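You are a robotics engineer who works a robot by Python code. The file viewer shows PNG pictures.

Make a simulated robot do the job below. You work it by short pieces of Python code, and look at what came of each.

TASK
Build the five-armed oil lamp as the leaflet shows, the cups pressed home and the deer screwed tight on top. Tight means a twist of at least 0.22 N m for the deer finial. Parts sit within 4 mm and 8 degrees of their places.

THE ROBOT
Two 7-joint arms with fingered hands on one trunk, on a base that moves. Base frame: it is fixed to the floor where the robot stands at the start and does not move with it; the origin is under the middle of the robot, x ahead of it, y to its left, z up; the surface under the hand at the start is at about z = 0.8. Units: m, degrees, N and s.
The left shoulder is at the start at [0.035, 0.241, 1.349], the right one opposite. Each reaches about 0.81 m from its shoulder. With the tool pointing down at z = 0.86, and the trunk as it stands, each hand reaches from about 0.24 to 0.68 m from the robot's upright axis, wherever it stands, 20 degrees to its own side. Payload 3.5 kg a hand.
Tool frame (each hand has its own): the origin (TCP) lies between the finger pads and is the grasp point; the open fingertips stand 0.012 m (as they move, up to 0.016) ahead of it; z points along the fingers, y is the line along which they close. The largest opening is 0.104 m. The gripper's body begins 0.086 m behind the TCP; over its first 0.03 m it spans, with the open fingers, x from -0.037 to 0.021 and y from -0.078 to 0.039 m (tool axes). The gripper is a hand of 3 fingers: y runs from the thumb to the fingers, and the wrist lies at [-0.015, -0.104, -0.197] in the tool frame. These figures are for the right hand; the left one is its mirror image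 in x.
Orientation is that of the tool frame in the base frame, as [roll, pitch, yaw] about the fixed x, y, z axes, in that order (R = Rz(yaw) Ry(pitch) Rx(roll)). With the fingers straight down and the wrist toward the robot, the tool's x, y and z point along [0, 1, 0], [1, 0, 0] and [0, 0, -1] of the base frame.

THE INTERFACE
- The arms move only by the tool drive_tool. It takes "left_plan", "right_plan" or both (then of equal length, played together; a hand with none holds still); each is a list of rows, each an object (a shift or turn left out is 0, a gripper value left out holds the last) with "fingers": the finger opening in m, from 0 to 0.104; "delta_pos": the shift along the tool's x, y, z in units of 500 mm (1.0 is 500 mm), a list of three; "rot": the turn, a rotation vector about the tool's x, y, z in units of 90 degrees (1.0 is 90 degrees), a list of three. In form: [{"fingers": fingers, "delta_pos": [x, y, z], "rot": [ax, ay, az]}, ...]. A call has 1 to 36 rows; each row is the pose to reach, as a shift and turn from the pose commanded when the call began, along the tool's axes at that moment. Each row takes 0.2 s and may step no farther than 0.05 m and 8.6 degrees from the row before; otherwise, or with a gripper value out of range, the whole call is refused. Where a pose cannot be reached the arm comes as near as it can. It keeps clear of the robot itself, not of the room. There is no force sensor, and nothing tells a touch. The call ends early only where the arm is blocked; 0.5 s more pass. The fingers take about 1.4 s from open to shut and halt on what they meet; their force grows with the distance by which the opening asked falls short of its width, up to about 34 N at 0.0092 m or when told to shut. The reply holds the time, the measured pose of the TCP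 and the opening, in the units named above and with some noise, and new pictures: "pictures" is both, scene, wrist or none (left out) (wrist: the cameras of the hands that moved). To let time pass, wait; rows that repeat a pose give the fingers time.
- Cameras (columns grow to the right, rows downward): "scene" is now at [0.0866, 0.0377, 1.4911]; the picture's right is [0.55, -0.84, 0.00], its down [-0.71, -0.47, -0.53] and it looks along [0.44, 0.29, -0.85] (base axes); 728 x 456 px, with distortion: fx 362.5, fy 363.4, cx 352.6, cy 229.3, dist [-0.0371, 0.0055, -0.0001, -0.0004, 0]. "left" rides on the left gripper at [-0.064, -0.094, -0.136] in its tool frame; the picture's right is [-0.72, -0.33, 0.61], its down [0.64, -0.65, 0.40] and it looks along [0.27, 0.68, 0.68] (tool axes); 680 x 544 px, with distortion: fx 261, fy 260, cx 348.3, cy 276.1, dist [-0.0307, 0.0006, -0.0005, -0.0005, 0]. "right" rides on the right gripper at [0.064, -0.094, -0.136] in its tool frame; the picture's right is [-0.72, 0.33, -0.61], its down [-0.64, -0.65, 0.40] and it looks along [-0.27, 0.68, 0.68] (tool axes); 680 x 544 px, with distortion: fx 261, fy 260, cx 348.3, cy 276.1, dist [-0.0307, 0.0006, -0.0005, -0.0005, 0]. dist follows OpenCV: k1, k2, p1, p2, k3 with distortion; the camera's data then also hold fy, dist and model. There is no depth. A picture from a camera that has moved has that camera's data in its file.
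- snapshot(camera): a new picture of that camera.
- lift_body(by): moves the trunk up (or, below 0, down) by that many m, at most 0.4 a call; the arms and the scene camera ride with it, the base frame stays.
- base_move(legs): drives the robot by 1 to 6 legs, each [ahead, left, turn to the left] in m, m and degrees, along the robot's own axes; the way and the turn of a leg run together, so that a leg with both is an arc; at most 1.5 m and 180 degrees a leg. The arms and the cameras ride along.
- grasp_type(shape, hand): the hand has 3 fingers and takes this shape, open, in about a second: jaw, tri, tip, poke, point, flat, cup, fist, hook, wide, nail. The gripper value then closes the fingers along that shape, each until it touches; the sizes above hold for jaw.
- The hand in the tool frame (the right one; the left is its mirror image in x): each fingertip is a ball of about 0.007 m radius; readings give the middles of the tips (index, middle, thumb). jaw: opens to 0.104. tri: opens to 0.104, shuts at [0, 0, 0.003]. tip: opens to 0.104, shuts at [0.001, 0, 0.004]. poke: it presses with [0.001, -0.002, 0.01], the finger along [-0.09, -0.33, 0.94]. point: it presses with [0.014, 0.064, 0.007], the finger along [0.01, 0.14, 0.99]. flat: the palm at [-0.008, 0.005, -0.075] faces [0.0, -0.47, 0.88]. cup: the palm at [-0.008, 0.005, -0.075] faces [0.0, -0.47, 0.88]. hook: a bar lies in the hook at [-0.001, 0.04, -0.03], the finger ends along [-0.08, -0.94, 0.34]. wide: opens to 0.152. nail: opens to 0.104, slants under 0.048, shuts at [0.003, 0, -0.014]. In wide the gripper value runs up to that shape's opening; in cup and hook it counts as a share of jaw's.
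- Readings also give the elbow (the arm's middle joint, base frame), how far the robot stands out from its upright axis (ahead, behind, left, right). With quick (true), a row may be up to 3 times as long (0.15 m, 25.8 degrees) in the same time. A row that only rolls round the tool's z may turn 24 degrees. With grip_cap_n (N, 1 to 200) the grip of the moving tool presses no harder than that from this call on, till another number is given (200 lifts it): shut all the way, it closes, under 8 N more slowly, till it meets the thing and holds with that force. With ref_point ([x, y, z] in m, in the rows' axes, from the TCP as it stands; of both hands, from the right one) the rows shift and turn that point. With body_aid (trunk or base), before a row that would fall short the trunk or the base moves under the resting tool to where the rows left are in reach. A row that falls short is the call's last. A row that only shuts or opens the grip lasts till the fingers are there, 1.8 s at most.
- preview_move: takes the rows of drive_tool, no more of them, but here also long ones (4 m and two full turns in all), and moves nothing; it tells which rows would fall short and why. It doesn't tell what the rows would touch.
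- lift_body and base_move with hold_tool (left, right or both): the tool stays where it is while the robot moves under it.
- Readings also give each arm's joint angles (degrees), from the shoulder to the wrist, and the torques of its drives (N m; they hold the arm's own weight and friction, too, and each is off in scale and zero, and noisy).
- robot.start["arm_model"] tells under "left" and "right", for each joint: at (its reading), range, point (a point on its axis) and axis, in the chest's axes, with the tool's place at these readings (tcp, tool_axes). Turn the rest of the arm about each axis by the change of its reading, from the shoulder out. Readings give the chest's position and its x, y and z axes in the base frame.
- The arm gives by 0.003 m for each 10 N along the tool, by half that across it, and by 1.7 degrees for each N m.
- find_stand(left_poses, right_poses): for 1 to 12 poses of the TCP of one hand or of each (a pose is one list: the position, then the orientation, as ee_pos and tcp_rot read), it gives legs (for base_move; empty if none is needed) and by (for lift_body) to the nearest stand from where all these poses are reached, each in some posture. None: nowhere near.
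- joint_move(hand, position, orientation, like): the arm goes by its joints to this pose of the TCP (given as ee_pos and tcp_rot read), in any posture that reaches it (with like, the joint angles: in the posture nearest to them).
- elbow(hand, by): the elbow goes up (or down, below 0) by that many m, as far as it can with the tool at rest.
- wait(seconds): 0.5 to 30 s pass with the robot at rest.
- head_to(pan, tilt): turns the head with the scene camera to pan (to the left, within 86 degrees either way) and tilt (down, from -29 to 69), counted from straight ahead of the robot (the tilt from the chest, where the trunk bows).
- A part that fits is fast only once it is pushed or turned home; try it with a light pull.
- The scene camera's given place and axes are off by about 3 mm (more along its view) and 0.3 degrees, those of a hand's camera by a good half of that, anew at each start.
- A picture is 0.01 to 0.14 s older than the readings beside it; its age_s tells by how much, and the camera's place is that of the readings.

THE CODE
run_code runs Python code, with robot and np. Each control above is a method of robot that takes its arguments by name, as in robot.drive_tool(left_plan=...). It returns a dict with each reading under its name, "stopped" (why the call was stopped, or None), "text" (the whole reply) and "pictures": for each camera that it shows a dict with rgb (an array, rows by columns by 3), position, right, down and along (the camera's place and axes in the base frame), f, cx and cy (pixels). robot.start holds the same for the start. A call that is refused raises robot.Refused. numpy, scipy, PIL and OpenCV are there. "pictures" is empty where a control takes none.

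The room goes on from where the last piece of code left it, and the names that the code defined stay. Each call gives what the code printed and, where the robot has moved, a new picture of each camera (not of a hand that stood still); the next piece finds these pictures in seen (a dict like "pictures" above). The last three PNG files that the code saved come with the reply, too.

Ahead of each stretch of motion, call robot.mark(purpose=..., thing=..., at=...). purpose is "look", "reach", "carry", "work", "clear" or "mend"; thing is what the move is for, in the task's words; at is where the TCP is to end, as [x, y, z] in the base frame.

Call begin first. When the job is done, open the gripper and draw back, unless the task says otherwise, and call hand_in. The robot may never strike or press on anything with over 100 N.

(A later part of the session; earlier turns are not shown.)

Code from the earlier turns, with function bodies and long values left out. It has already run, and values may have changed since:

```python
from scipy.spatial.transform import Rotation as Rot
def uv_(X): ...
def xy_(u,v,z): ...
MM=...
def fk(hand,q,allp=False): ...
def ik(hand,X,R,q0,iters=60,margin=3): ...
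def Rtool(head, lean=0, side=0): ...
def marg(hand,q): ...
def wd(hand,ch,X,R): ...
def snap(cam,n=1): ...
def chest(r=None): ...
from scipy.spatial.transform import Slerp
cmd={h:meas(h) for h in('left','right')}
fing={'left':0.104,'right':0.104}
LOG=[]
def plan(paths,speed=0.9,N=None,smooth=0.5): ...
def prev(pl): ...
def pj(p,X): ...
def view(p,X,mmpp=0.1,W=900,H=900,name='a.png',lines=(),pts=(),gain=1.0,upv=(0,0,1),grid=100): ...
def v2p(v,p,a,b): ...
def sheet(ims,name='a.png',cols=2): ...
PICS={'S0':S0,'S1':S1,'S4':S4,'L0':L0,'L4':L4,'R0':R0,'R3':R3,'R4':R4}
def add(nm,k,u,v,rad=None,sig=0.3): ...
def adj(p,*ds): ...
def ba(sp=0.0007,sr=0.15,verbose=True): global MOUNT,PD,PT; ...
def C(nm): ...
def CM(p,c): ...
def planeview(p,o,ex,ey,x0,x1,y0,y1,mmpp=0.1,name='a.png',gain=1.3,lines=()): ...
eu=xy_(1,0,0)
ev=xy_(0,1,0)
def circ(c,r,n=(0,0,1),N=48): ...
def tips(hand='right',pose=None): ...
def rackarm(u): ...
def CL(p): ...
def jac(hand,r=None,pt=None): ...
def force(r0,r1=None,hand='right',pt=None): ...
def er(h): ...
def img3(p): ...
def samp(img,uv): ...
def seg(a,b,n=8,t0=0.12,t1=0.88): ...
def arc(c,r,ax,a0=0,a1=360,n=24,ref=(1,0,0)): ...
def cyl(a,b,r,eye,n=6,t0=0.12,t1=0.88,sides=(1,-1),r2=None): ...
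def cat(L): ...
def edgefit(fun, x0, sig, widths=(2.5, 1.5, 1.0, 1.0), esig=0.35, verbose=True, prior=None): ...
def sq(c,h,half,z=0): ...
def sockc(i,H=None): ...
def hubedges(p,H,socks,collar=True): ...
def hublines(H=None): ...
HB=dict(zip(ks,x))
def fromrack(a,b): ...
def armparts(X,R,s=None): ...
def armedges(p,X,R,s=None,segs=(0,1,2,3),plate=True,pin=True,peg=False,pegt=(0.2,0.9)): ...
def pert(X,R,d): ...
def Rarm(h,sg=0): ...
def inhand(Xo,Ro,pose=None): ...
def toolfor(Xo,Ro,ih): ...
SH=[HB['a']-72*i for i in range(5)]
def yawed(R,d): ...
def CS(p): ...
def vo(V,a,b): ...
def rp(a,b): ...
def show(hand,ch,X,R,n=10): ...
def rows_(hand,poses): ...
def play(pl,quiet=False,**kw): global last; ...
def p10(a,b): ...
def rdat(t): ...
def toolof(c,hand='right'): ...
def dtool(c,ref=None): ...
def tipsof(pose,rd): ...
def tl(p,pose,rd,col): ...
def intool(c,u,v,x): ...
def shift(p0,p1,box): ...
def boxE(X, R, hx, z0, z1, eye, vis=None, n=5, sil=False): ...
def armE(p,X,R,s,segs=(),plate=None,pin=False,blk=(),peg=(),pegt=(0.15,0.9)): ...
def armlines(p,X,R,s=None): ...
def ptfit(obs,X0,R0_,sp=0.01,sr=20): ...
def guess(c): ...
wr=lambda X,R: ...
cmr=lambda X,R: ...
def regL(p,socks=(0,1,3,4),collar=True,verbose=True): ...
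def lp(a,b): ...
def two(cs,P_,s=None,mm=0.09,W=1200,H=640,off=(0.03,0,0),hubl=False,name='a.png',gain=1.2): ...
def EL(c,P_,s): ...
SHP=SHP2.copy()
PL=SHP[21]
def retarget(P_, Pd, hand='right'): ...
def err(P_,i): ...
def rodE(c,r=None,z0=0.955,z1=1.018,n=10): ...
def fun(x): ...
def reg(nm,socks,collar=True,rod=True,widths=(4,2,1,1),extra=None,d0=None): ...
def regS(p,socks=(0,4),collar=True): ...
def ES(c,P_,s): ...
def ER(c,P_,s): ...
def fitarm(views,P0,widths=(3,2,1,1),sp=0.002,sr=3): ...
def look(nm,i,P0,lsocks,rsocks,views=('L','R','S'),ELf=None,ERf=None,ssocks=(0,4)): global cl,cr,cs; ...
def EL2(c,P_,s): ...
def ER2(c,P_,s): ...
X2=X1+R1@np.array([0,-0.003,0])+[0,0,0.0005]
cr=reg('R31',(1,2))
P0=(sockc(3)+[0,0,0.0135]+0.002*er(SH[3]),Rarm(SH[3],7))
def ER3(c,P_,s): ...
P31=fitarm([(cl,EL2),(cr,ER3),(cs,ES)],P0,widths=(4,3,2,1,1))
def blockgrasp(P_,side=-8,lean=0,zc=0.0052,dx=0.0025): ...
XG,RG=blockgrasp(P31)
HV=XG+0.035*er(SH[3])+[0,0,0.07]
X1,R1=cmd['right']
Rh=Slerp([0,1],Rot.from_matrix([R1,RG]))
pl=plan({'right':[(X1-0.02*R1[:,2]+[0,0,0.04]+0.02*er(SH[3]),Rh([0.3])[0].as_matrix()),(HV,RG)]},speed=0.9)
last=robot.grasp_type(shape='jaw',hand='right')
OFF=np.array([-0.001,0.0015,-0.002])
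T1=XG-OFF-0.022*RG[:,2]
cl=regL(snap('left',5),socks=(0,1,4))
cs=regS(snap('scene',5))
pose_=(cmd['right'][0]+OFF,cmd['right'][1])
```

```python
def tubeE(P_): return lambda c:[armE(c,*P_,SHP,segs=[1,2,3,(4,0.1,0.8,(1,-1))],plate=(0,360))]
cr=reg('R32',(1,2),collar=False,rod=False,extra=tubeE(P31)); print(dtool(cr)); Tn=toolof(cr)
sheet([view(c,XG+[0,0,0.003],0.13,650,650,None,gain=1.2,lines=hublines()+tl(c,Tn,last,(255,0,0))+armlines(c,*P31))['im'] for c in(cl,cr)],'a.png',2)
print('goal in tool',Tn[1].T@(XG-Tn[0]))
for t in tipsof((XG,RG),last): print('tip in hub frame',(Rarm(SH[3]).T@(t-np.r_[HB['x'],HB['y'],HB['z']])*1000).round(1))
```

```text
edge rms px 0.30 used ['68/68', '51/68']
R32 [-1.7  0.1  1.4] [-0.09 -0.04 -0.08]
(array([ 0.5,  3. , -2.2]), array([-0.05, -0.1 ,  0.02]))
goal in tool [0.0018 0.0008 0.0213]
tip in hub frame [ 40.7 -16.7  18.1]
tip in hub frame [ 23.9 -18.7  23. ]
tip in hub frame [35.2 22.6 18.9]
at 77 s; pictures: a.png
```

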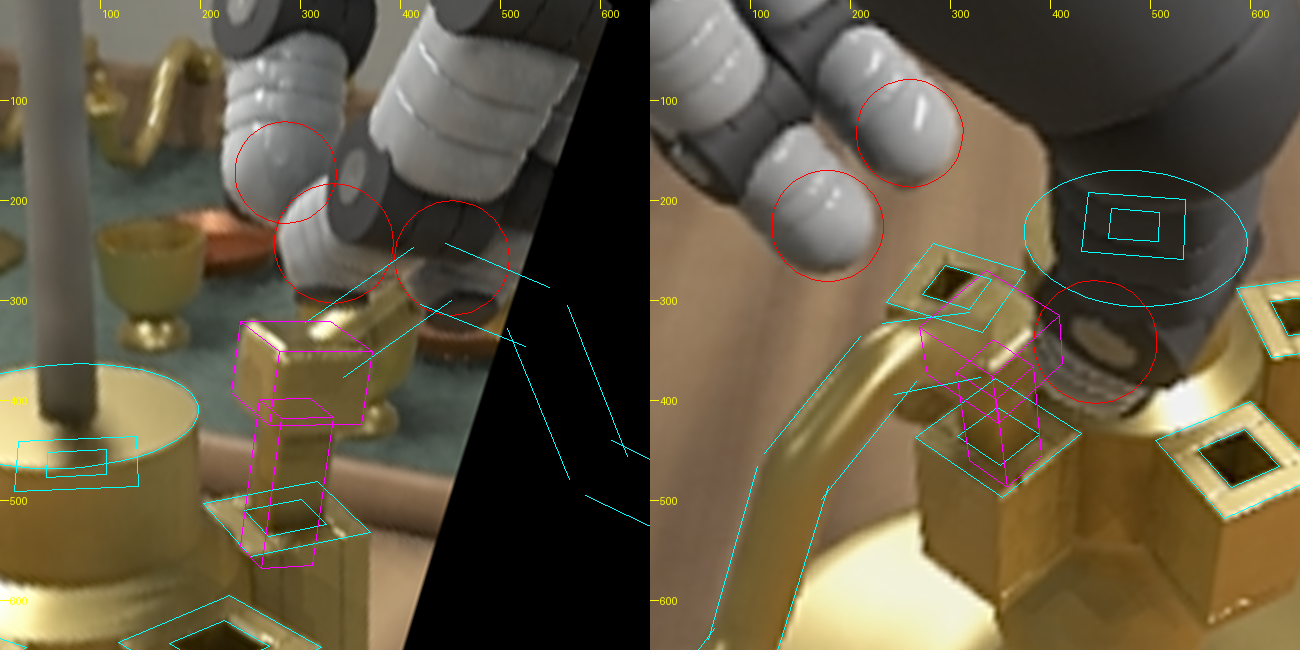

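```python
X1,R1=cmd['right']; T2=X1+(XG-Tn[0])
robot.mark(purpose='mend',thing='the first lamp arm, jammed in its socket',at=T2.tolist())
play(plan({'right':[(X1+0.5*(T2-X1)+0.0008*R1[:,0],R1,0.024),(T2,R1,0.024)]},N=4,smooth=0.05)); r_b=last
PICS['R33']=snap('right',4); cl=regL(snap('left',5),socks=(0,1),collar=False)
cr=reg('R33',(1,2),collar=False,rod=False,extra=tubeE(P31)); print(dtool(cr)); Tn=toolof(cr)
for t in tipsof(Tn,last): print('tip in arm frame',(P31[1].T@(t-P31[0])*1000).round(1))
sheet([view(c,XG+[0,0,-0.003],0.11,650,650,None,gain=1.2,lines=tl(c,Tn,last,(255,0,0))+armlines(c,*P31))['im'] for c in(cl,cr)],'a.png',2)
```

```text
right pos [0.311  0.3495 0.9519] meas-cmd mm [ 0.2  0.1 -2. ] rot [-0.07  0.06  0.16] w 0.0246 q [44.9, 52.6, -72.3, 111.6, 80.5, -44.1, -62.8] tq [7.94, 3.79, 6.04, 2.38, 0.28, 0.75, -0.01] elbow [0.4781, 0.0057, 1.2058]
t 77.9 chest [0.0021, 0.1391, 1.3503] stopped None
edge rms px 0.22 used ['68/68']
L shift px [ 0.2301 -0.2801]
edge rms px 0.26 used ['68/68', '45/68']
R33 [-0.8 -0.3  2.4] [-0.06 -0.03  0.06]
(array([-0.1,  2.8, -2.5]), array([-0.11, -0.02, -0.02]))
tip in arm frame [  9.5 -18.2   3.6]
tip in arm frame [ -8.2 -19.8   5.1]
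tip in arm frame [ 3.4 19.7  5.7]
at 78 s; pictures: scene, right, a.png
```

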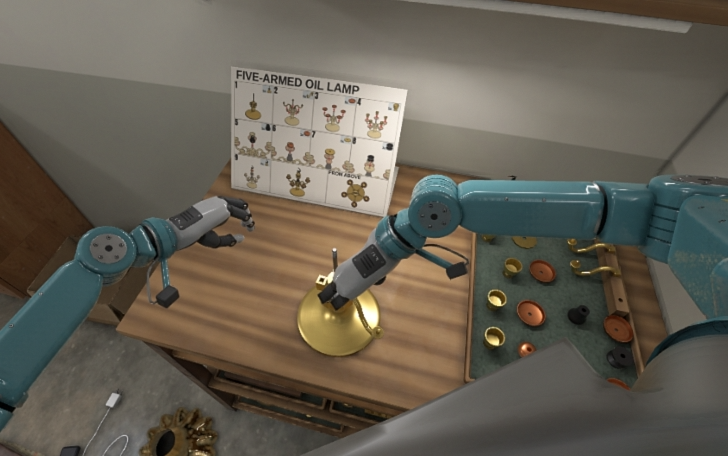

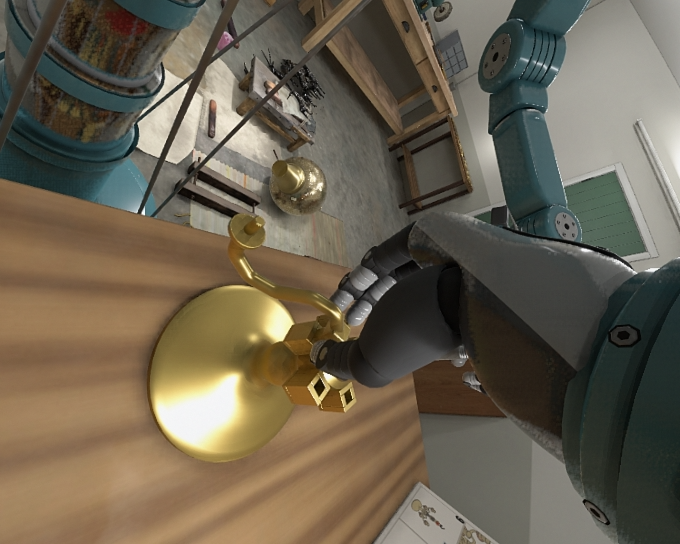

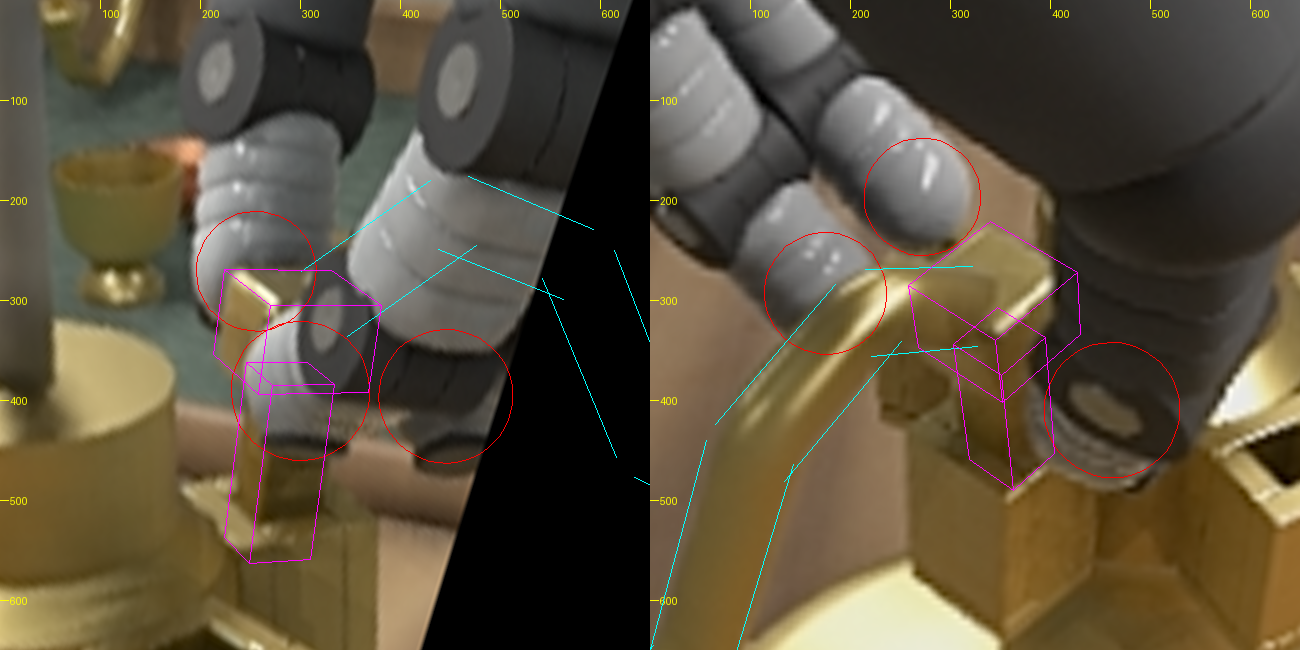

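```python
X1,R1=cmd['right']; X2=X1-0.001*R1[:,0]
play({'right':[(X2,R1,0.020),(X2,R1,0.0)]},grip_cap_n=12); print(last['right_fingertips'],force(r_b)[0])
PICS['R34']=snap('right',4); cl=regL(snap('left',5),socks=(0,1),collar=False)
cr=reg('R34',(1,2),collar=False,rod=False); print(dtool(cr)); Tn=toolof(cr)
sheet([view(c,XG+[0,0,-0.003]+0.015*er(SH[3]),0.16,750,650,None,gain=1.2,lines=tl(c,Tn,last,(255,0,0))+armlines(c,*P31))['im'] for c in(cl,cr)],'a.png',2)
```

```text
right pos [0.3111 0.3508 0.9528] meas-cmd mm [-0.1  0.5 -1.4] rot [-0.07  0.06  0.16] w 0.013 q [45.0, 52.5, -72.2, 111.4, 80.6, -44.1, -63.0] tq [8.46, 4.14, 6.07, 2.12, 0.38, 0.6, -0.11] elbow [0.4781, 0.0057, 1.2058]
t 79.5 chest [0.0019, 0.1391, 1.3503] stopped None
[[0.0058, 0.0134, 0.0038], [-0.0106, 0.0121, 0.0041], [0.0002, -0.0144, 0.0027]] [-0.5303  1.0412 -0.997 ]
edge rms px 0.21 used ['67/68']
L shift px [ 0.0843 -0.2661]
edge rms px 0.17 used ['68/68']
R34 [-0.7  0.4  1.7] [-0.07 -0.02  0.06]
(array([-0.1,  2.2, -2.2]), array([-0.12, -0.19,  0.05]))
at 79 s; pictures: scene, right, a.png
```

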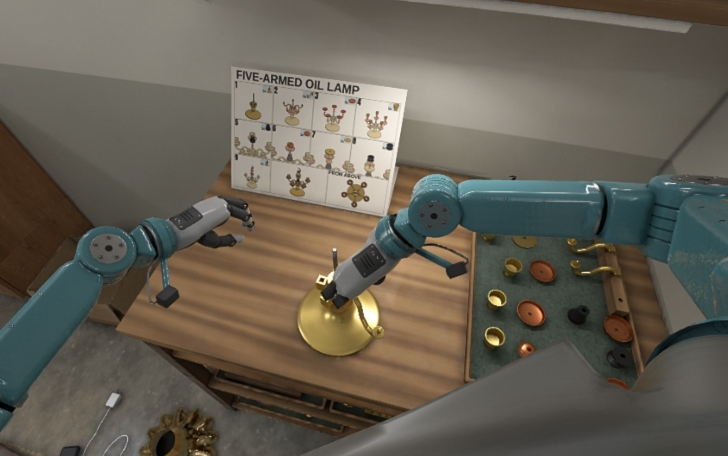

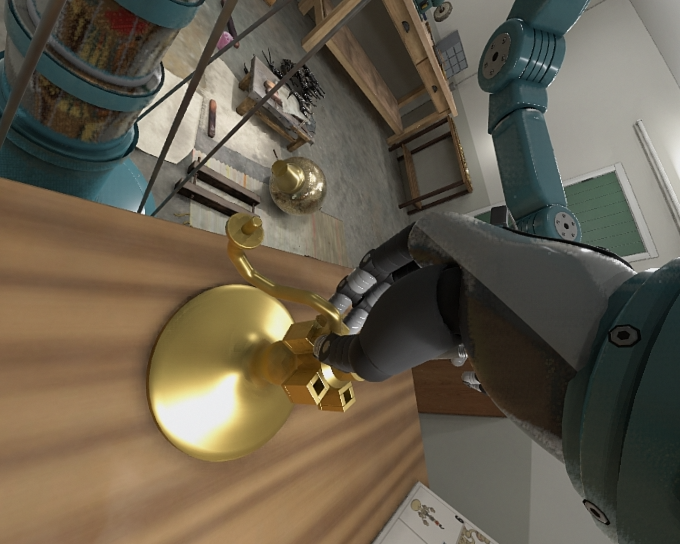

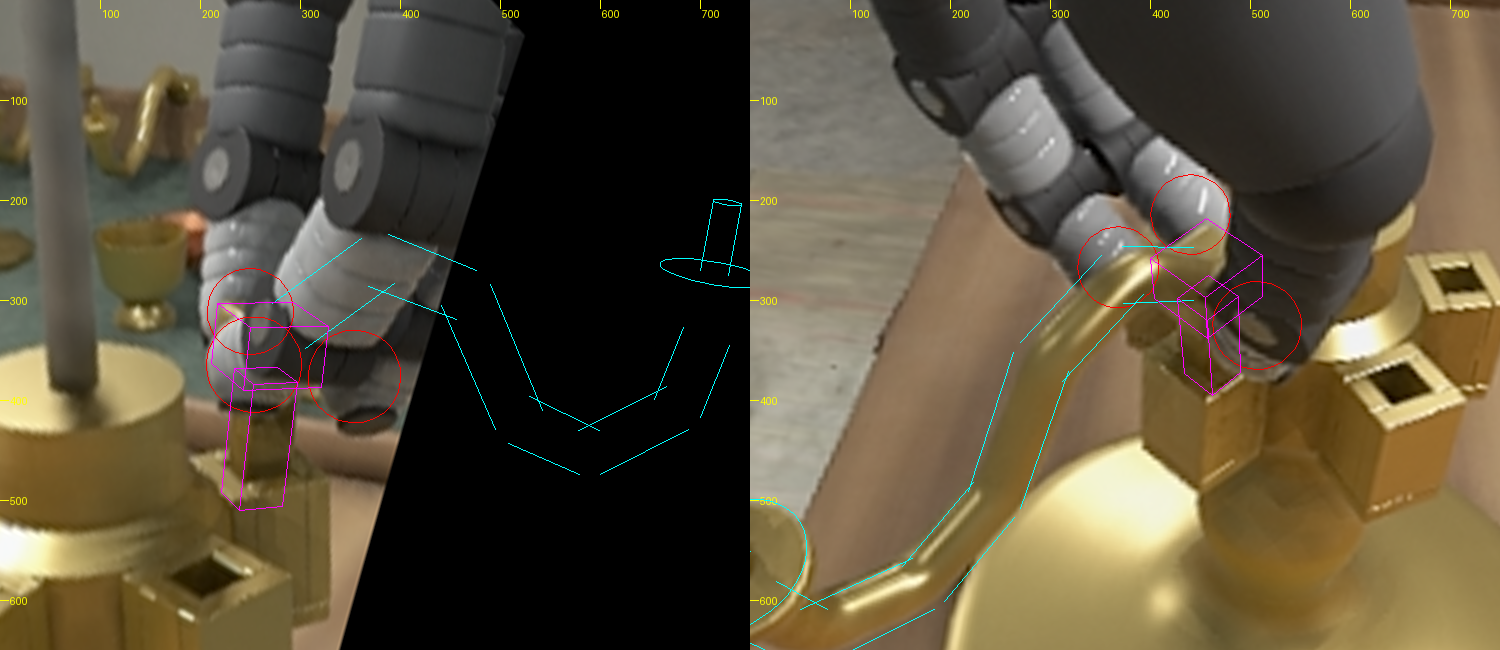

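```python
Pd=(sockc(3)+[0,0,PL-0.0058],Rarm(SH[3],0.5)); XT,RT=retarget(P31,Pd); r_b=last
robot.mark(purpose='work',thing='the first lamp arm, pushed home',at=(XT-[0,0,0.015]).tolist())
pl=plan({'right':[(XT,RT)]},N=4); pl['right']+=[(XT-[0,0,z],RT,0) for z in(0.0015,0.0035,0.005)]
play(pl); print(last['right_fingertips'],force(r_b)[0])
PICS['R35']=snap('right',4); cl=regL(snap('left',5),socks=(0,1),collar=False)
cr=reg('R35',(1,2),collar=False,rod=False); print(dtool(cr)); Tn=toolof(cr)
Pe=(Pd[0]-[0,0,0.005],Pd[1]); print(shift(PICS['R34'],PICS['R35'],(226,210,268,250)))
sheet([view(c,XG+[0,0,-0.008]+0.015*er(SH[3]),0.16,750,650,None,gain=1.2,lines=tl(c,Tn,last,(255,0,0))+armlines(c,*Pe))['im'] for c in(cl,cr)],'a.png',2)
```

```text
right pos [0.3119 0.3546 0.9484] meas-cmd mm [ 0.5  0.5 -1.6] rot [-0.02 -0.31  0.21] w 0.0114 q [50.0, 47.5, -74.3, 105.0, 85.4, -52.4, -60.7] tq [9.77, 2.85, 7.0, 1.82, 0.2, 0.97, -0.17] elbow [0.4753, 0.0345, 1.2048]
t 81.2 chest [0.0016, 0.139, 1.3498] stopped None
[[0.0065, 0.0122, 0.0037], [-0.0106, 0.0121, 0.0041], [-0.0008, -0.0126, 0.0027]] [-0.5852 -1.813  -0.5442]
edge rms px 0.23 used ['68/68']
L shift px [ 0.026  -0.0703]
edge rms px 0.15 used ['68/68']
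R35 [-0.8  0.4  4. ] [-0.09 -0.02  0.1 ]
(array([ 0.4,  3.1, -3. ]), array([-0.05, -0.36,  0.09]))
(array([ 3.04, 32.47], dtype=float32), 0.796)
at 81 s; pictures: scene, right, a.png
```

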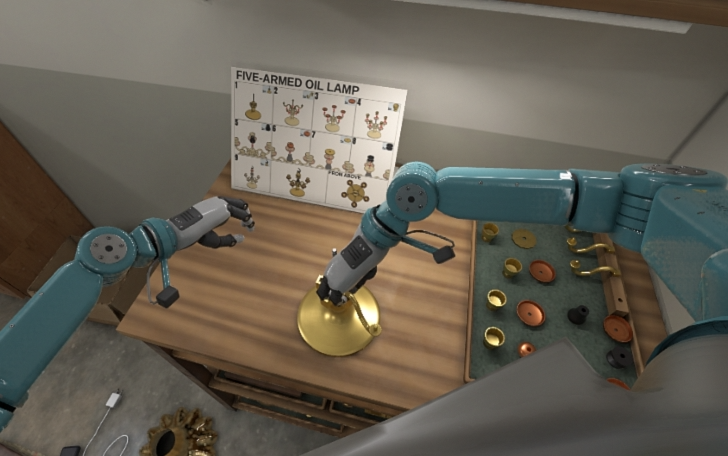

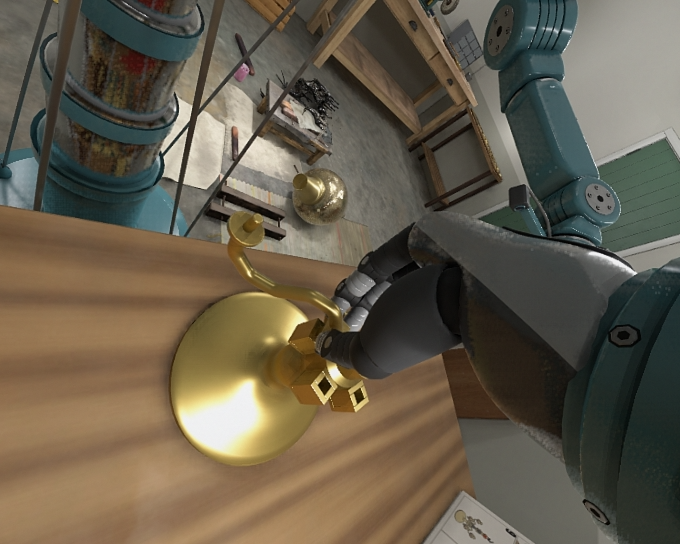

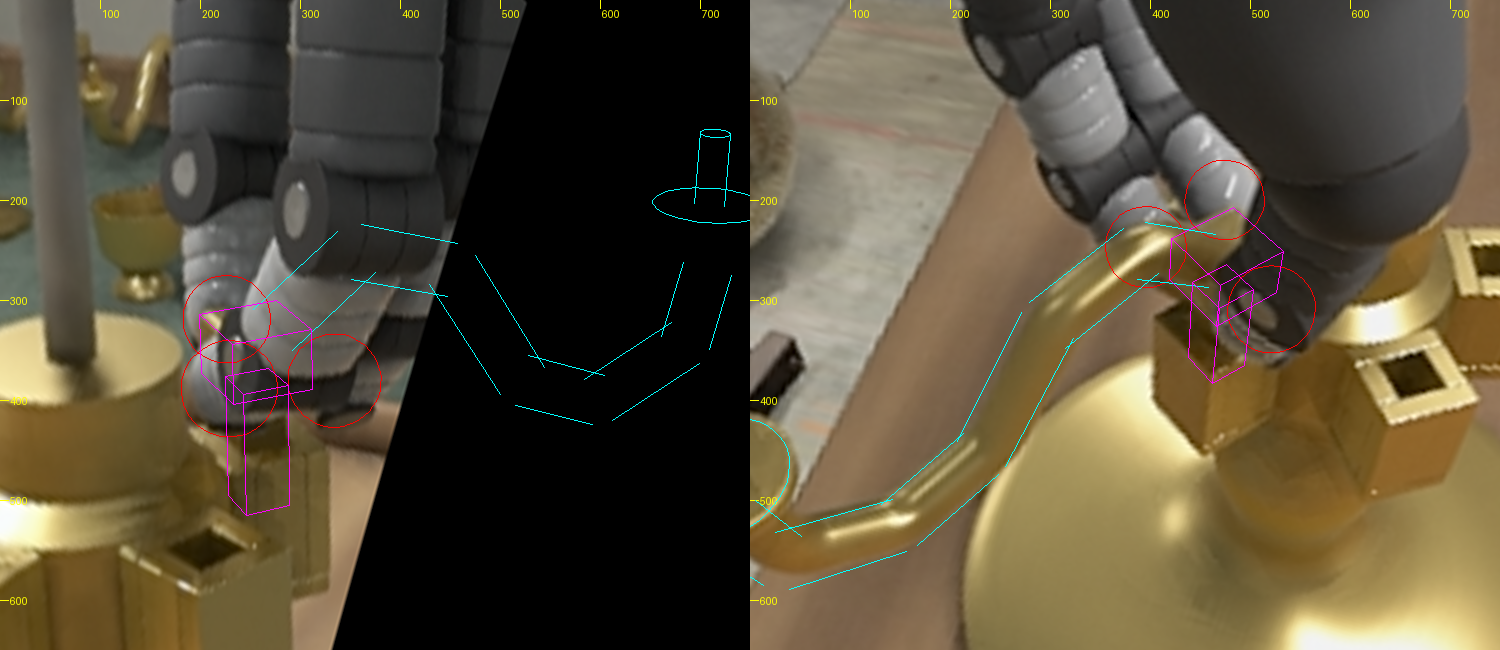

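```python
X1,R1=cmd['right']; r_b=last; dl=-0.0005*er(SH[3])
play({'right':[(X1+dl-[0,0,z],R1,0) for z in(0.002,0.005,0.008,0.0100,0.011)]}); print(last['right_fingertips'],force(r_b)[0])
PICS['R36']=snap('right',4); cl=regL(snap('left',5),socks=(0,1),collar=False)
cr=reg('R36',(1,2),collar=False,rod=False); print(dtool(cr)); Tn=toolof(cr)
Pe=(sockc(3),Rarm(SH[3]))
sheet([view(c,XG+[0,0,-0.015]+0.015*er(SH[3]),0.16,750,650,None,gain=1.2,lines=armlines(c,*Pe))['im'] for c in(cl,cr)]+[view(cl,np.r_[HB['x'],HB['y'],1.02],0.16,750,500,None)['im']],'a.png',2)
```

```text
right pos [0.3113 0.3538 0.9403] meas-cmd mm [-0.3 -0.8  1.3] rot [ 0.15 -0.17  0.24] w 0.0101 q [49.1, 47.0, -74.5, 103.7, 85.4, -51.5, -62.1] tq [9.01, 3.46, 6.22, 0.47, -0.56, 0.98, -0.22] elbow [0.4745, 0.0384, 1.1999]
t 82.4 chest [0.0011, 0.1385, 1.3499] stopped None
[[0.0056, 0.0114, 0.0038], [-0.0109, 0.011, 0.0026], [-0.0008, -0.0126, 0.0027]] [-1.557  -1.8498  5.2912]
edge rms px 0.22 used ['66/68']
L shift px [-0.608  0.525]
edge rms px 0.18 used ['68/68']
R36 [-0.2 -0.5  1.7] [-0.08 -0.01  0.09]
(array([-0.1,  2.8, -0.3]), array([ 0.22, -0.16,  0.19]))
at 82 s; pictures: scene, right, a.png
```

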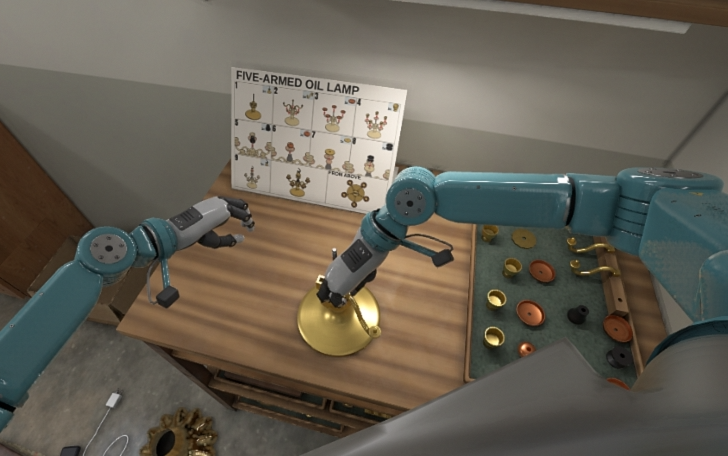

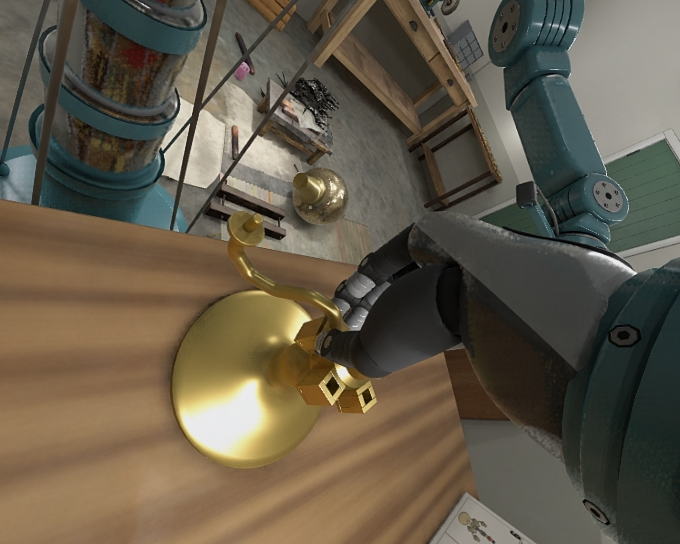

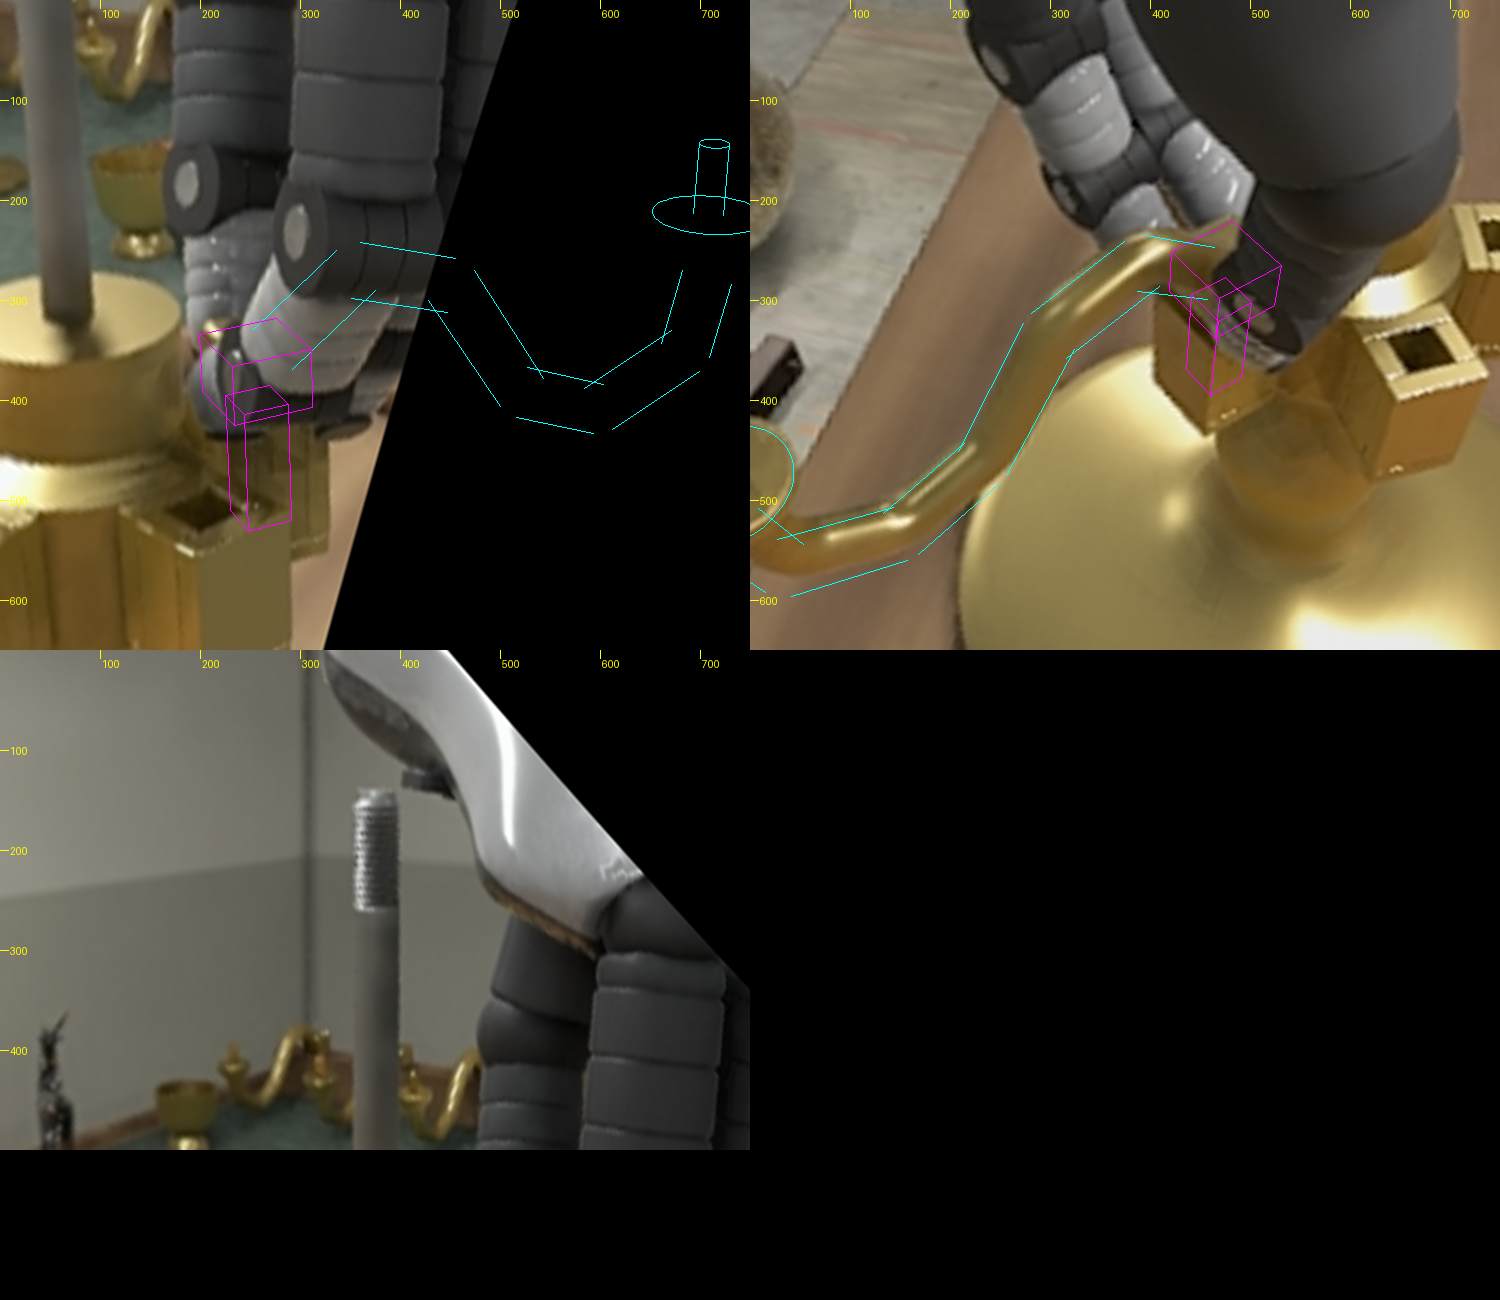

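```python
X1,R1=cmd['right']; r_b=last
play({'right':[(X1-[0,0,z],R1,0) for z in(0.0015,0.0025)]}); print(last['right_fingertips'],force(LOG[-3][1])[0])
X1,R1=cmd['right']
robot.mark(purpose='clear',thing='the first lamp arm',at=(X1+[0,0,0.035]).tolist())
play({'right':[(X1+[0,0,0.002],R1,0.012),(X1+[0,0,0.004],R1,0.021),(X1+[0,0,0.005],R1,0.022)]+[(X1+[0,0,z]+0.1*z*er(SH[3]),R1,0.022) for z in(0.010,0.02,0.032,0.04)]})
cl=regL(snap('left',5),socks=(0,1,4)); PICS['R37']=snap('right',4); cr=reg('R37',(1,2),collar=False,rod=False)
Pe=(sockc(3),Rarm(SH[3],2.5))
sheet([view(cl,sockc(3)+[0,0,0.005],0.06,700,600,None,gain=1.3,lines=l)['im'] for l in([],armlines(cl,*Pe)+hublines())]+[view(cr,sockc(3)+0.04*er(SH[3]),0.17,700,600,None,gain=1.3,lines=armlines(cr,*Pe))['im']],'a.png',2)
```

```text
right pos [0.3109 0.354  0.9398] meas-cmd mm [-0.7 -0.6  3.3] rot [ 0.24 -0.21  0.24] w 0.0099 q [49.0, 46.9, -74.5, 103.6, 85.4, -51.5, -62.3] tq [9.06, 3.85, 5.87, -0.44, -0.76, 0.96, -0.24] elbow [0.4743, 0.0364, 1.2001]
t 83.2 chest [0.0003, 0.1383, 1.35] stopped None
[[0.0056, 0.0114, 0.0038], [-0.0109, 0.011, 0.0026], [-0.0008, -0.0126, 0.0027]] [-2.137  -2.2751  6.9184]
right pos [0.3106 0.3504 0.9771] meas-cmd mm [ 0.6 -0.5  0.6] rot [ 0.02 -0.22  0.13] w 0.0223 q [51.6, 49.4, -72.8, 109.6, 85.6, -54.7, -57.2] tq [9.78, 2.86, 6.48, 1.71, 0.5, 0.51, -0.11] elbow [0.4805, 0.0323, 1.2115]
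t 85.4 chest [0.0032, 0.1388, 1.3507] stopped None
edge rms px 0.25 used ['128/132']
L shift px [ 0.1174 -0.0278]
edge rms px 0.14 used ['68/68']
R37 [ 0.7 -0.2  2.3] [-0.04  0.03  0.05]
at 85 s; pictures: scene, right, a.png
```

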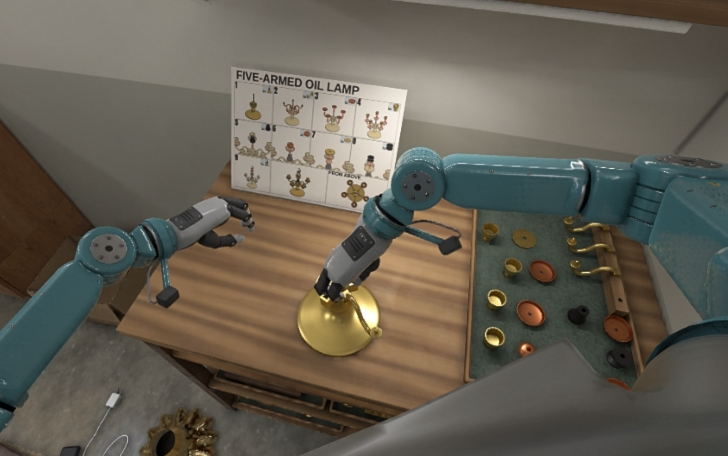

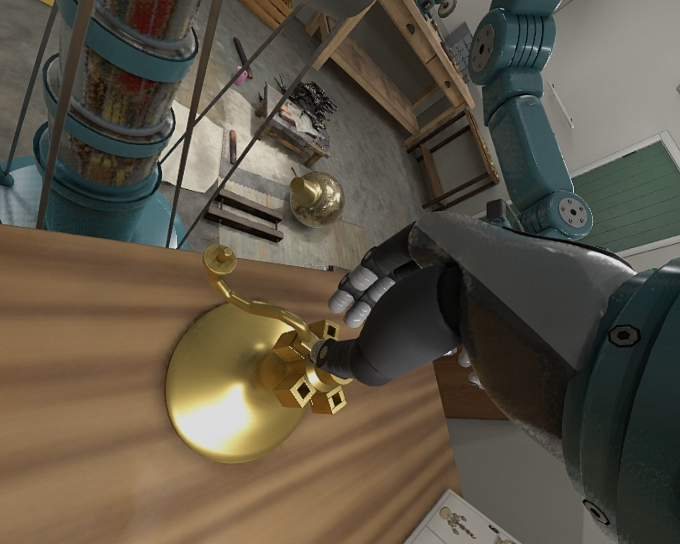

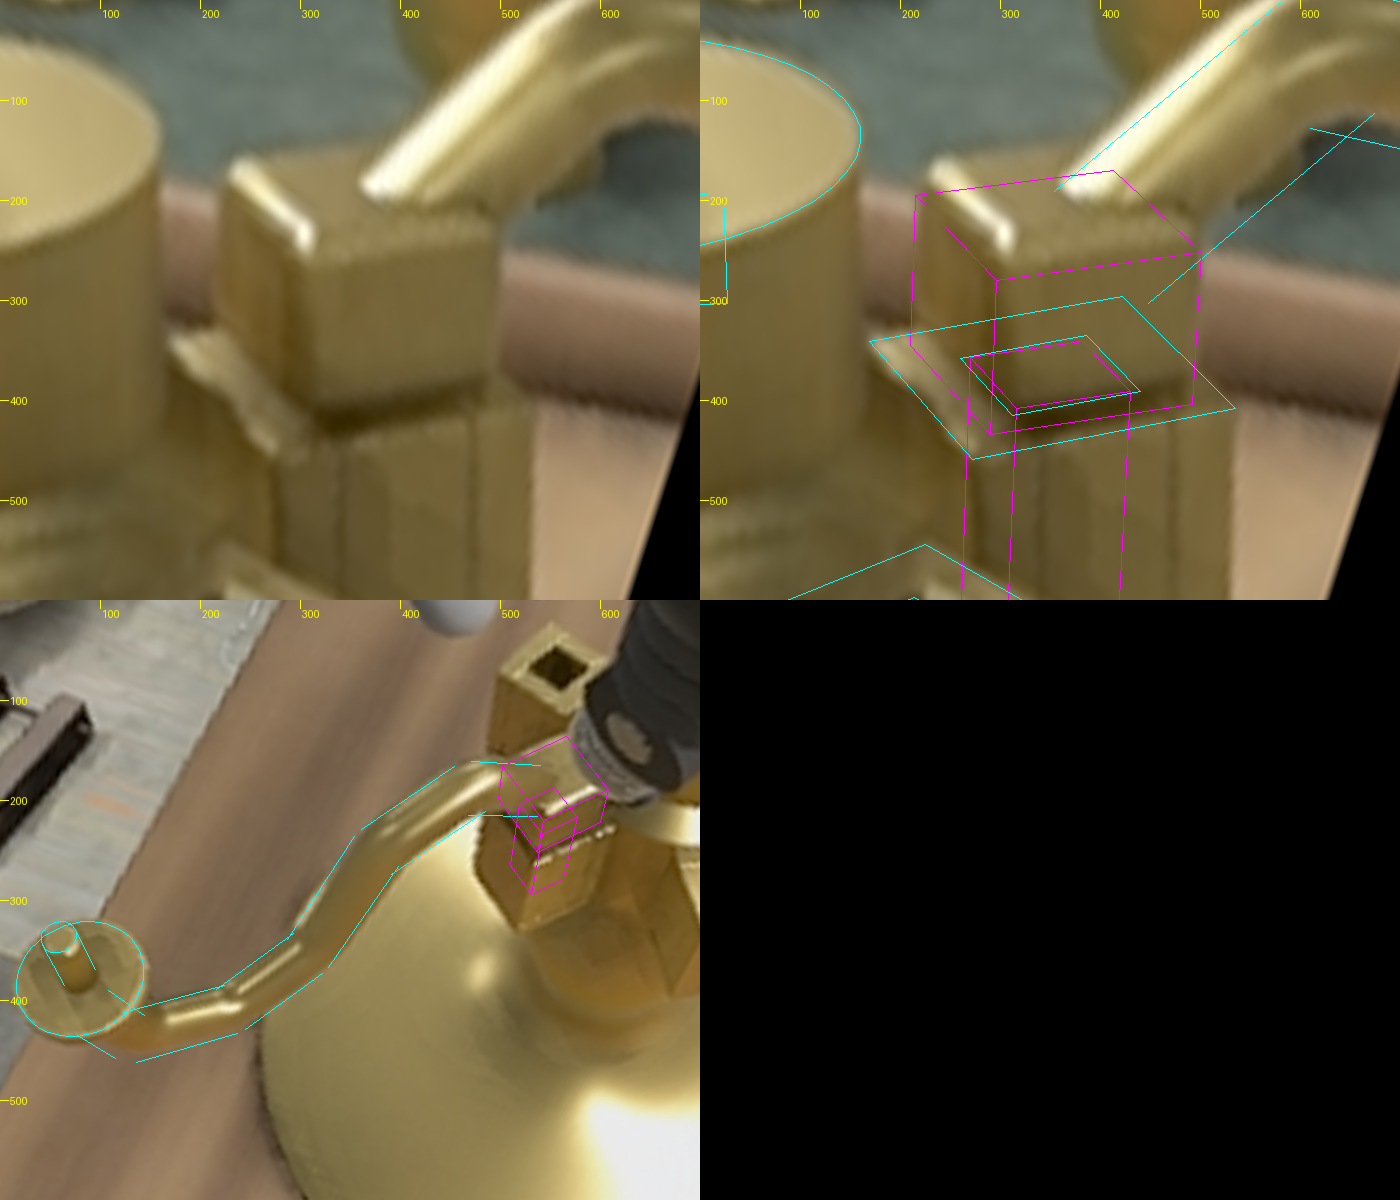

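```python
US=[uv_(PT['p%d'%i])[0] for i in range(5)]; print(US)
def rackpose(i): return xy_(US[i],-0.2985,0.8362),Rarm(109,3.5)
c0,Rc0=chest()
def chs_(dv=0,dh=0,dz=0,du=0):
    b=np.array([-0.0053,0.127,0]); Rz=Rot.from_euler('z',dh,degrees=True).as_matrix(); return b+Rz@(c0-b)+dv*ev+du*eu+[0,0,dz],Rz@Rc0
for dv,dh in((0,0),(0.05,0),(0,10),(0.05,10),(-0.05,10)):
    ch=chs_(dv,dh); print('dv,dh',dv,dh)
    for i in(1,2):
        for up_ in(0.035,0):
            print('  sock',i,up_,show('right',ch,*blockgrasp((sockc(i)+[0,0,up_],Rarm(SH[i])),side=-3.5,zc=0.008),n=14))
    print('  slots',[[round(wd('right',chs_(dv,dh,dz),*blockgrasp(rackpose(i),side=-3.5,zc=0.008)),3) for i in range(1,5)] for dz in(0,-0.15,-0.25)])
    print('  left',show('left',ch,*cmd['left'],n=3),round(wd('left',chs_(dv,dh,-0.25),*cmd['left']),3))
```

```text
[np.float64(0.5815943574980578), np.float64(0.6438267346920671), np.float64(0.7053332750068683), np.float64(0.7675939757620542), np.float64(0.8303867312956948)]
dv,dh 0 0
  sock 1 0.035 ('0.512', [])
  sock 1 0 ('0.526', [])
  sock 2 0.035 ('0.507', [[70, 24, -87, 70, 104, -98, -129], [69, 24, -86, 70, 103, -99, -129], [65, 24, -78, 70, 97, -103, -129]])
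  sock 2 0 ('0.520', [[80, 20, -113, 65, 121, -83, -138], [57, 20, -69, 65, 87, -106, -133], [53, 18, -60, 65, 79, -111, -133]])
  slots [[np.float64(0.509), np.float64(0.551), np.float64(0.598), np.float64(0.647)], [np.float64(0.436), np.float64(0.485), np.float64(0.537), np.float64(0.591)], [np.float64(0.411), np.float64(0.463), np.float64(0.517), np.float64(0.573)]]
  left ('0.503', [[47, 25, -64, 72, 104, -25, -60]]) 0.435
dv,dh 0.05 0
  sock 1 0.035 ('0.472', [])
  sock 1 0 ('0.486', [])
  sock 2 0.035 ('0.475', [[55, 31, -65, 82, 90, -110, -126], [53, 31, -63, 82, 88, -111, -126], [53, 30, -61, 82, 87, -112, -126]])
  sock 2 0 ('0.489', [[58, 31, -75, 77, 92, -102, -131], [52, 29, -66, 77, 86, -107, -131], [48, 27, -59, 77, 81, -111, -131]])
  slots [[np.float64(0.533), np.float64(0.574), np.float64(0.619), np.float64(0.667)], [np.float64(0.464), np.float64(0.511), np.float64(0.56), np.float64(0.613)], [np.float64(0.441), np.float64(0.49), np.float64(0.541), np.float64(0.595)]]
  left ('0.485', [[52, 25, -77, 79, 93, -15, -41], [32, 14, -41, 79, 72, -38, -48], [26, 4, -25, 79, 63, -49, -55]]) 0.413
dv,dh 0 10
  sock 1 0.035 ('0.474', [])
  sock 1 0 ('0.488', [])
  sock 2 0.035 ('0.468', [[54, 38, -65, 85, 94, -104, -122], [47, 34, -53, 85, 87, -112, -121], [47, 34, -53, 85, 86, -112, -122]])
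  sock 2 0 ('0.482', [[48, 34, -60, 80, 87, -105, -126], [46, 33, -56, 80, 84, -108, -126], [46, 33, -55, 80, 84, -108, -126]])
  slots [[np.float64(0.507), np.float64(0.546), np.float64(0.59), np.float64(0.637)], [np.float64(0.434), np.float64(0.479), np.float64(0.528), np.float64(0.581)], [np.float64(0.409), np.float64(0.457), np.float64(0.508), np.float64(0.562)]]
  left ('0.540', [[51, 9, -62, 56, 107, -34, -71], [43, 2, -42, 56, 87, -45, -69], [36, -17, -1, 56, 51, -65, -79]]) 0.477
dv,dh 0.05 10
  sock 1 0.035 ('0.434', [])
  sock 1 0 ('0.449', [])
  sock 2 0.035 ('0.436', [[42, 44, -52, 94, 89, -110, -121], [40, 42, -49, 94, 88, -112, -121], [40, 42, -48, 94, 87, -112, -121]])
  sock 2 0 ('0.452', [[40, 42, -53, 90, 86, -107, -125], [40, 41, -52, 90, 85, -107, -125], [37, 40, -48, 90, 83, -110, -126]])
  slots [[np.float64(0.535), np.float64(0.572), np.float64(0.614), np.float64(0.66)], [np.float64(0.466), np.float64(0.508), np.float64(0.555), np.float64(0.605)], [np.float64(0.443), np.float64(0.487), np.float64(0.536), np.float64(0.588)]]
  left ('0.521', [[53, 10, -74, 65, 105, -23, -60], [35, -2, -36, 65, 71, -46, -61], [35, -3, -35, 65, 69, -47, -61]]) 0.455
dv,dh -0.05 10
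  sock 1 0.035 ('0.516', [])
  sock 1 0 ('0.529', [])
  sock 2 0.035 ('0.502', [[55, 27, -59, 72, 87, -109, -124], [53, 26, -55, 72, 84, -112, -124], [53, 25, -55, 72, 84, -112, -124]])
  sock 2 0 ('0.515', [[80, 26, -113, 67, 123, -81, -135], [67, 28, -89, 67, 105, -92, -130], [56, 26, -67, 67, 90, -103, -128]])
  slots [[np.float64(0.483), np.float64(0.524), np.float64(0.569), np.float64(0.618)], [np.float64(0.405), np.float64(0.453), np.float64(0.505), np.float64(0.56)], [np.float64(0.378), np.float64(0.43), np.float64(0.484), np.float64(0.541)]]
  left ('0.563', [[53, 5, -52, 41, 109, -44, -82], [45, -7, -12, 42, 69, -60, -82], [47, -20, 25, 41, 37, -71, -92]]) 0.503
at 85 s; pictures: none, as the robot has not moved
```

```python
def swivel(hand,ch,X,R,step=6):
    # all solutions over the elbow's swivel (limits ignored), for margins
    o=[];c,Rc=ch;Xc=Rc.T@(np.array(X)-c);Rr=Rc.T@R;m=MM[hand];rg=m['rg'].copy()
    m['rg']=np.array([[-400,400]]*7,float); m['rg'][3]=[0,180]
    try:
        q,e=ik(hand,Xc,Rr,[45,15,-50,80,50,-95,150],80)
        if e>0: return []
        for sg in(1,-1):
            qq=q.copy();pv=None
            for k in range(30):
                x,r_,pts,axs=fk(hand,qq,True);J=np.r_[np.cross(axs,x-pts).T,axs.T];n=np.linalg.svd(J)[2][-1]
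                n=n*(sg*np.sign(n[2]) if pv is None else np.sign(n@pv));pv=n
                qq,e=ik(hand,Xc,Rr,qq+step*n,10);o.append(qq.copy())
    finally: m['rg']=rg
    return o
for dv,dh in((0,0),(0.05,0),(0.1,0),(0,10),(0.05,10),(0,20)):
  for dz in(0,0.05,0.1,0.15):
    ch=chs_(dv,dh,dz); out=[]
    for up_ in(0.035,0):
        X,R=blockgrasp((sockc(1)+[0,0,up_],Rarm(SH[1])),side=-3.5,zc=0.008); o=swivel('right',ch,X,R)
        o=[(q+180)%360-180 for q in o]
        if o: q=max(o,key=lambda q:marg('right',q)); out.append((round(marg('right',q)),round(wd('right',ch,X,R),3),q.round(0).astype(int).tolist()))
    print(dv,dh,dz,out,'left',round(wd('left',ch,*cmd['left']),3))
```

```text
0 0 0 [(2, np.float64(0.512), [99, -6, -144, 68, 122, -81, 170]), (3, np.float64(0.526), [92, -7, -144, 63, 118, -81, 169])] left 0.503
0 0 0.05 [(3, np.float64(0.532), [64, 6, -89, 60, 63, -112, 169]), (7, np.float64(0.548), [60, 2, -88, 51, 58, -108, 165])] left 0.53
0 0 0.1 [(9, np.float64(0.555), [59, 1, -89, 47, 57, -105, 163]), (15, np.float64(0.573), [55, -6, -83, 32, 47, -100, 156])] left 0.56
0 0 0.15 [(11, np.float64(0.582), [55, -12, -87, 19, 51, -94, 152])] left 0.593
0.05 0 0 [(-2, np.float64(0.472), [104, -1, -148, 83, 120, -74, 174]), (-3, np.float64(0.486), [98, -1, -148, 78, 117, -74, 175])] left 0.485
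0.05 0 0.05 [(-1, np.float64(0.493), [59, 16, -84, 76, 59, -116, 173]), (2, np.float64(0.51), [55, 14, -82, 69, 53, -113, 169])] left 0.513
0.05 0 0.1 [(4, np.float64(0.518), [54, 13, -83, 66, 52, -111, 168]), (8, np.float64(0.538), [51, 9, -81, 57, 47, -106, 164])] left 0.544
0.05 0 0.15 [(11, np.float64(0.546), [48, 7, -78, 52, 42, -104, 161]), (17, np.float64(0.568), [43, -1, -67, 37, 28, -98, 153])] left 0.578
0.1 0 0 [(-3, np.float64(0.434), [89, 23, -120, 95, 91, -96, -175]), (-3, np.float64(0.45), [18, -26, 3, 90, -64, -116, 95])] left 0.471
0.1 0 0.05 [(-1, np.float64(0.457), [17, -24, 3, 88, -61, -115, 98]), (2, np.float64(0.475), [17, -21, 1, 82, -56, -113, 105])] left 0.5
0.1 0 0.1 [(3, np.float64(0.484), [17, -19, 0, 79, -53, -112, 108]), (7, np.float64(0.504), [17, -16, -1, 72, -47, -108, 114])] left 0.532
0.1 0 0.15 [(8, np.float64(0.514), [18, -15, -3, 68, -44, -106, 117]), (13, np.float64(0.537), [21, -10, -9, 57, -35, -102, 126])] left 0.566
0 10 0 [(-3, np.float64(0.474), [83, 22, -110, 83, 91, -102, -175]), (-3, np.float64(0.488), [28, -26, 10, 78, -63, -118, 107])] left 0.54
0 10 0.05 [(-2, np.float64(0.495), [27, -25, 9, 75, -60, -117, 110]), (1, np.float64(0.512), [27, -22, 8, 69, -54, -114, 116])] left 0.565
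0 10 0.1 [(2, np.float64(0.52), [27, -20, 6, 65, -51, -113, 119]), (6, np.float64(0.539), [48, 12, -73, 56, 45, -108, 166])] left 0.593
0 10 0.15 [(9, np.float64(0.548), [46, 10, -70, 51, 40, -106, 163]), (16, np.float64(0.569), [43, 2, -59, 36, 27, -99, 156])] left 0.625
0.05 10 0 [(1, np.float64(0.434), [84, 31, -113, 95, 89, -100, -171]), (0, np.float64(0.449), [84, 27, -119, 91, 90, -93, -172])] left 0.521
0.05 10 0.05 [(-1, np.float64(0.456), [82, 26, -120, 88, 90, -91, -173]), (1, np.float64(0.475), [19, -21, 9, 82, -57, -114, 108])] left 0.547
0.05 10 0.1 [(2, np.float64(0.483), [18, -20, 8, 79, -54, -113, 111]), (6, np.float64(0.504), [19, -17, 6, 72, -48, -109, 117])] left 0.576
0.05 10 0.15 [(8, np.float64(0.514), [19, -15, 5, 68, -45, -107, 120]), (12, np.float64(0.536), [21, -10, -1, 57, -36, -103, 129])] left 0.608
0 20 0 [(4, np.float64(0.435), [82, 37, -109, 95, 90, -101, -168]), (3, np.float64(0.45), [79, 35, -112, 90, 89, -96, -169])] left 0.577
0 20 0.05 [(2, np.float64(0.458), [80, 32, -117, 88, 91, -92, -170]), (1, np.float64(0.476), [22, -21, 18, 82, -58, -114, 110])] left 0.6
0 20 0.1 [(2, np.float64(0.484), [21, -19, 17, 79, -55, -113, 113]), (6, np.float64(0.505), [21, -16, 15, 71, -50, -109, 120])] left 0.627
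0 20 0.15 [(7, np.float64(0.515), [21, -15, 14, 67, -47, -108, 123]), (11, np.float64(0.537), [23, -12, 12, 57, -41, -103, 129])] left 0.656
at 85 s; pictures: none, as the robot has not moved
```

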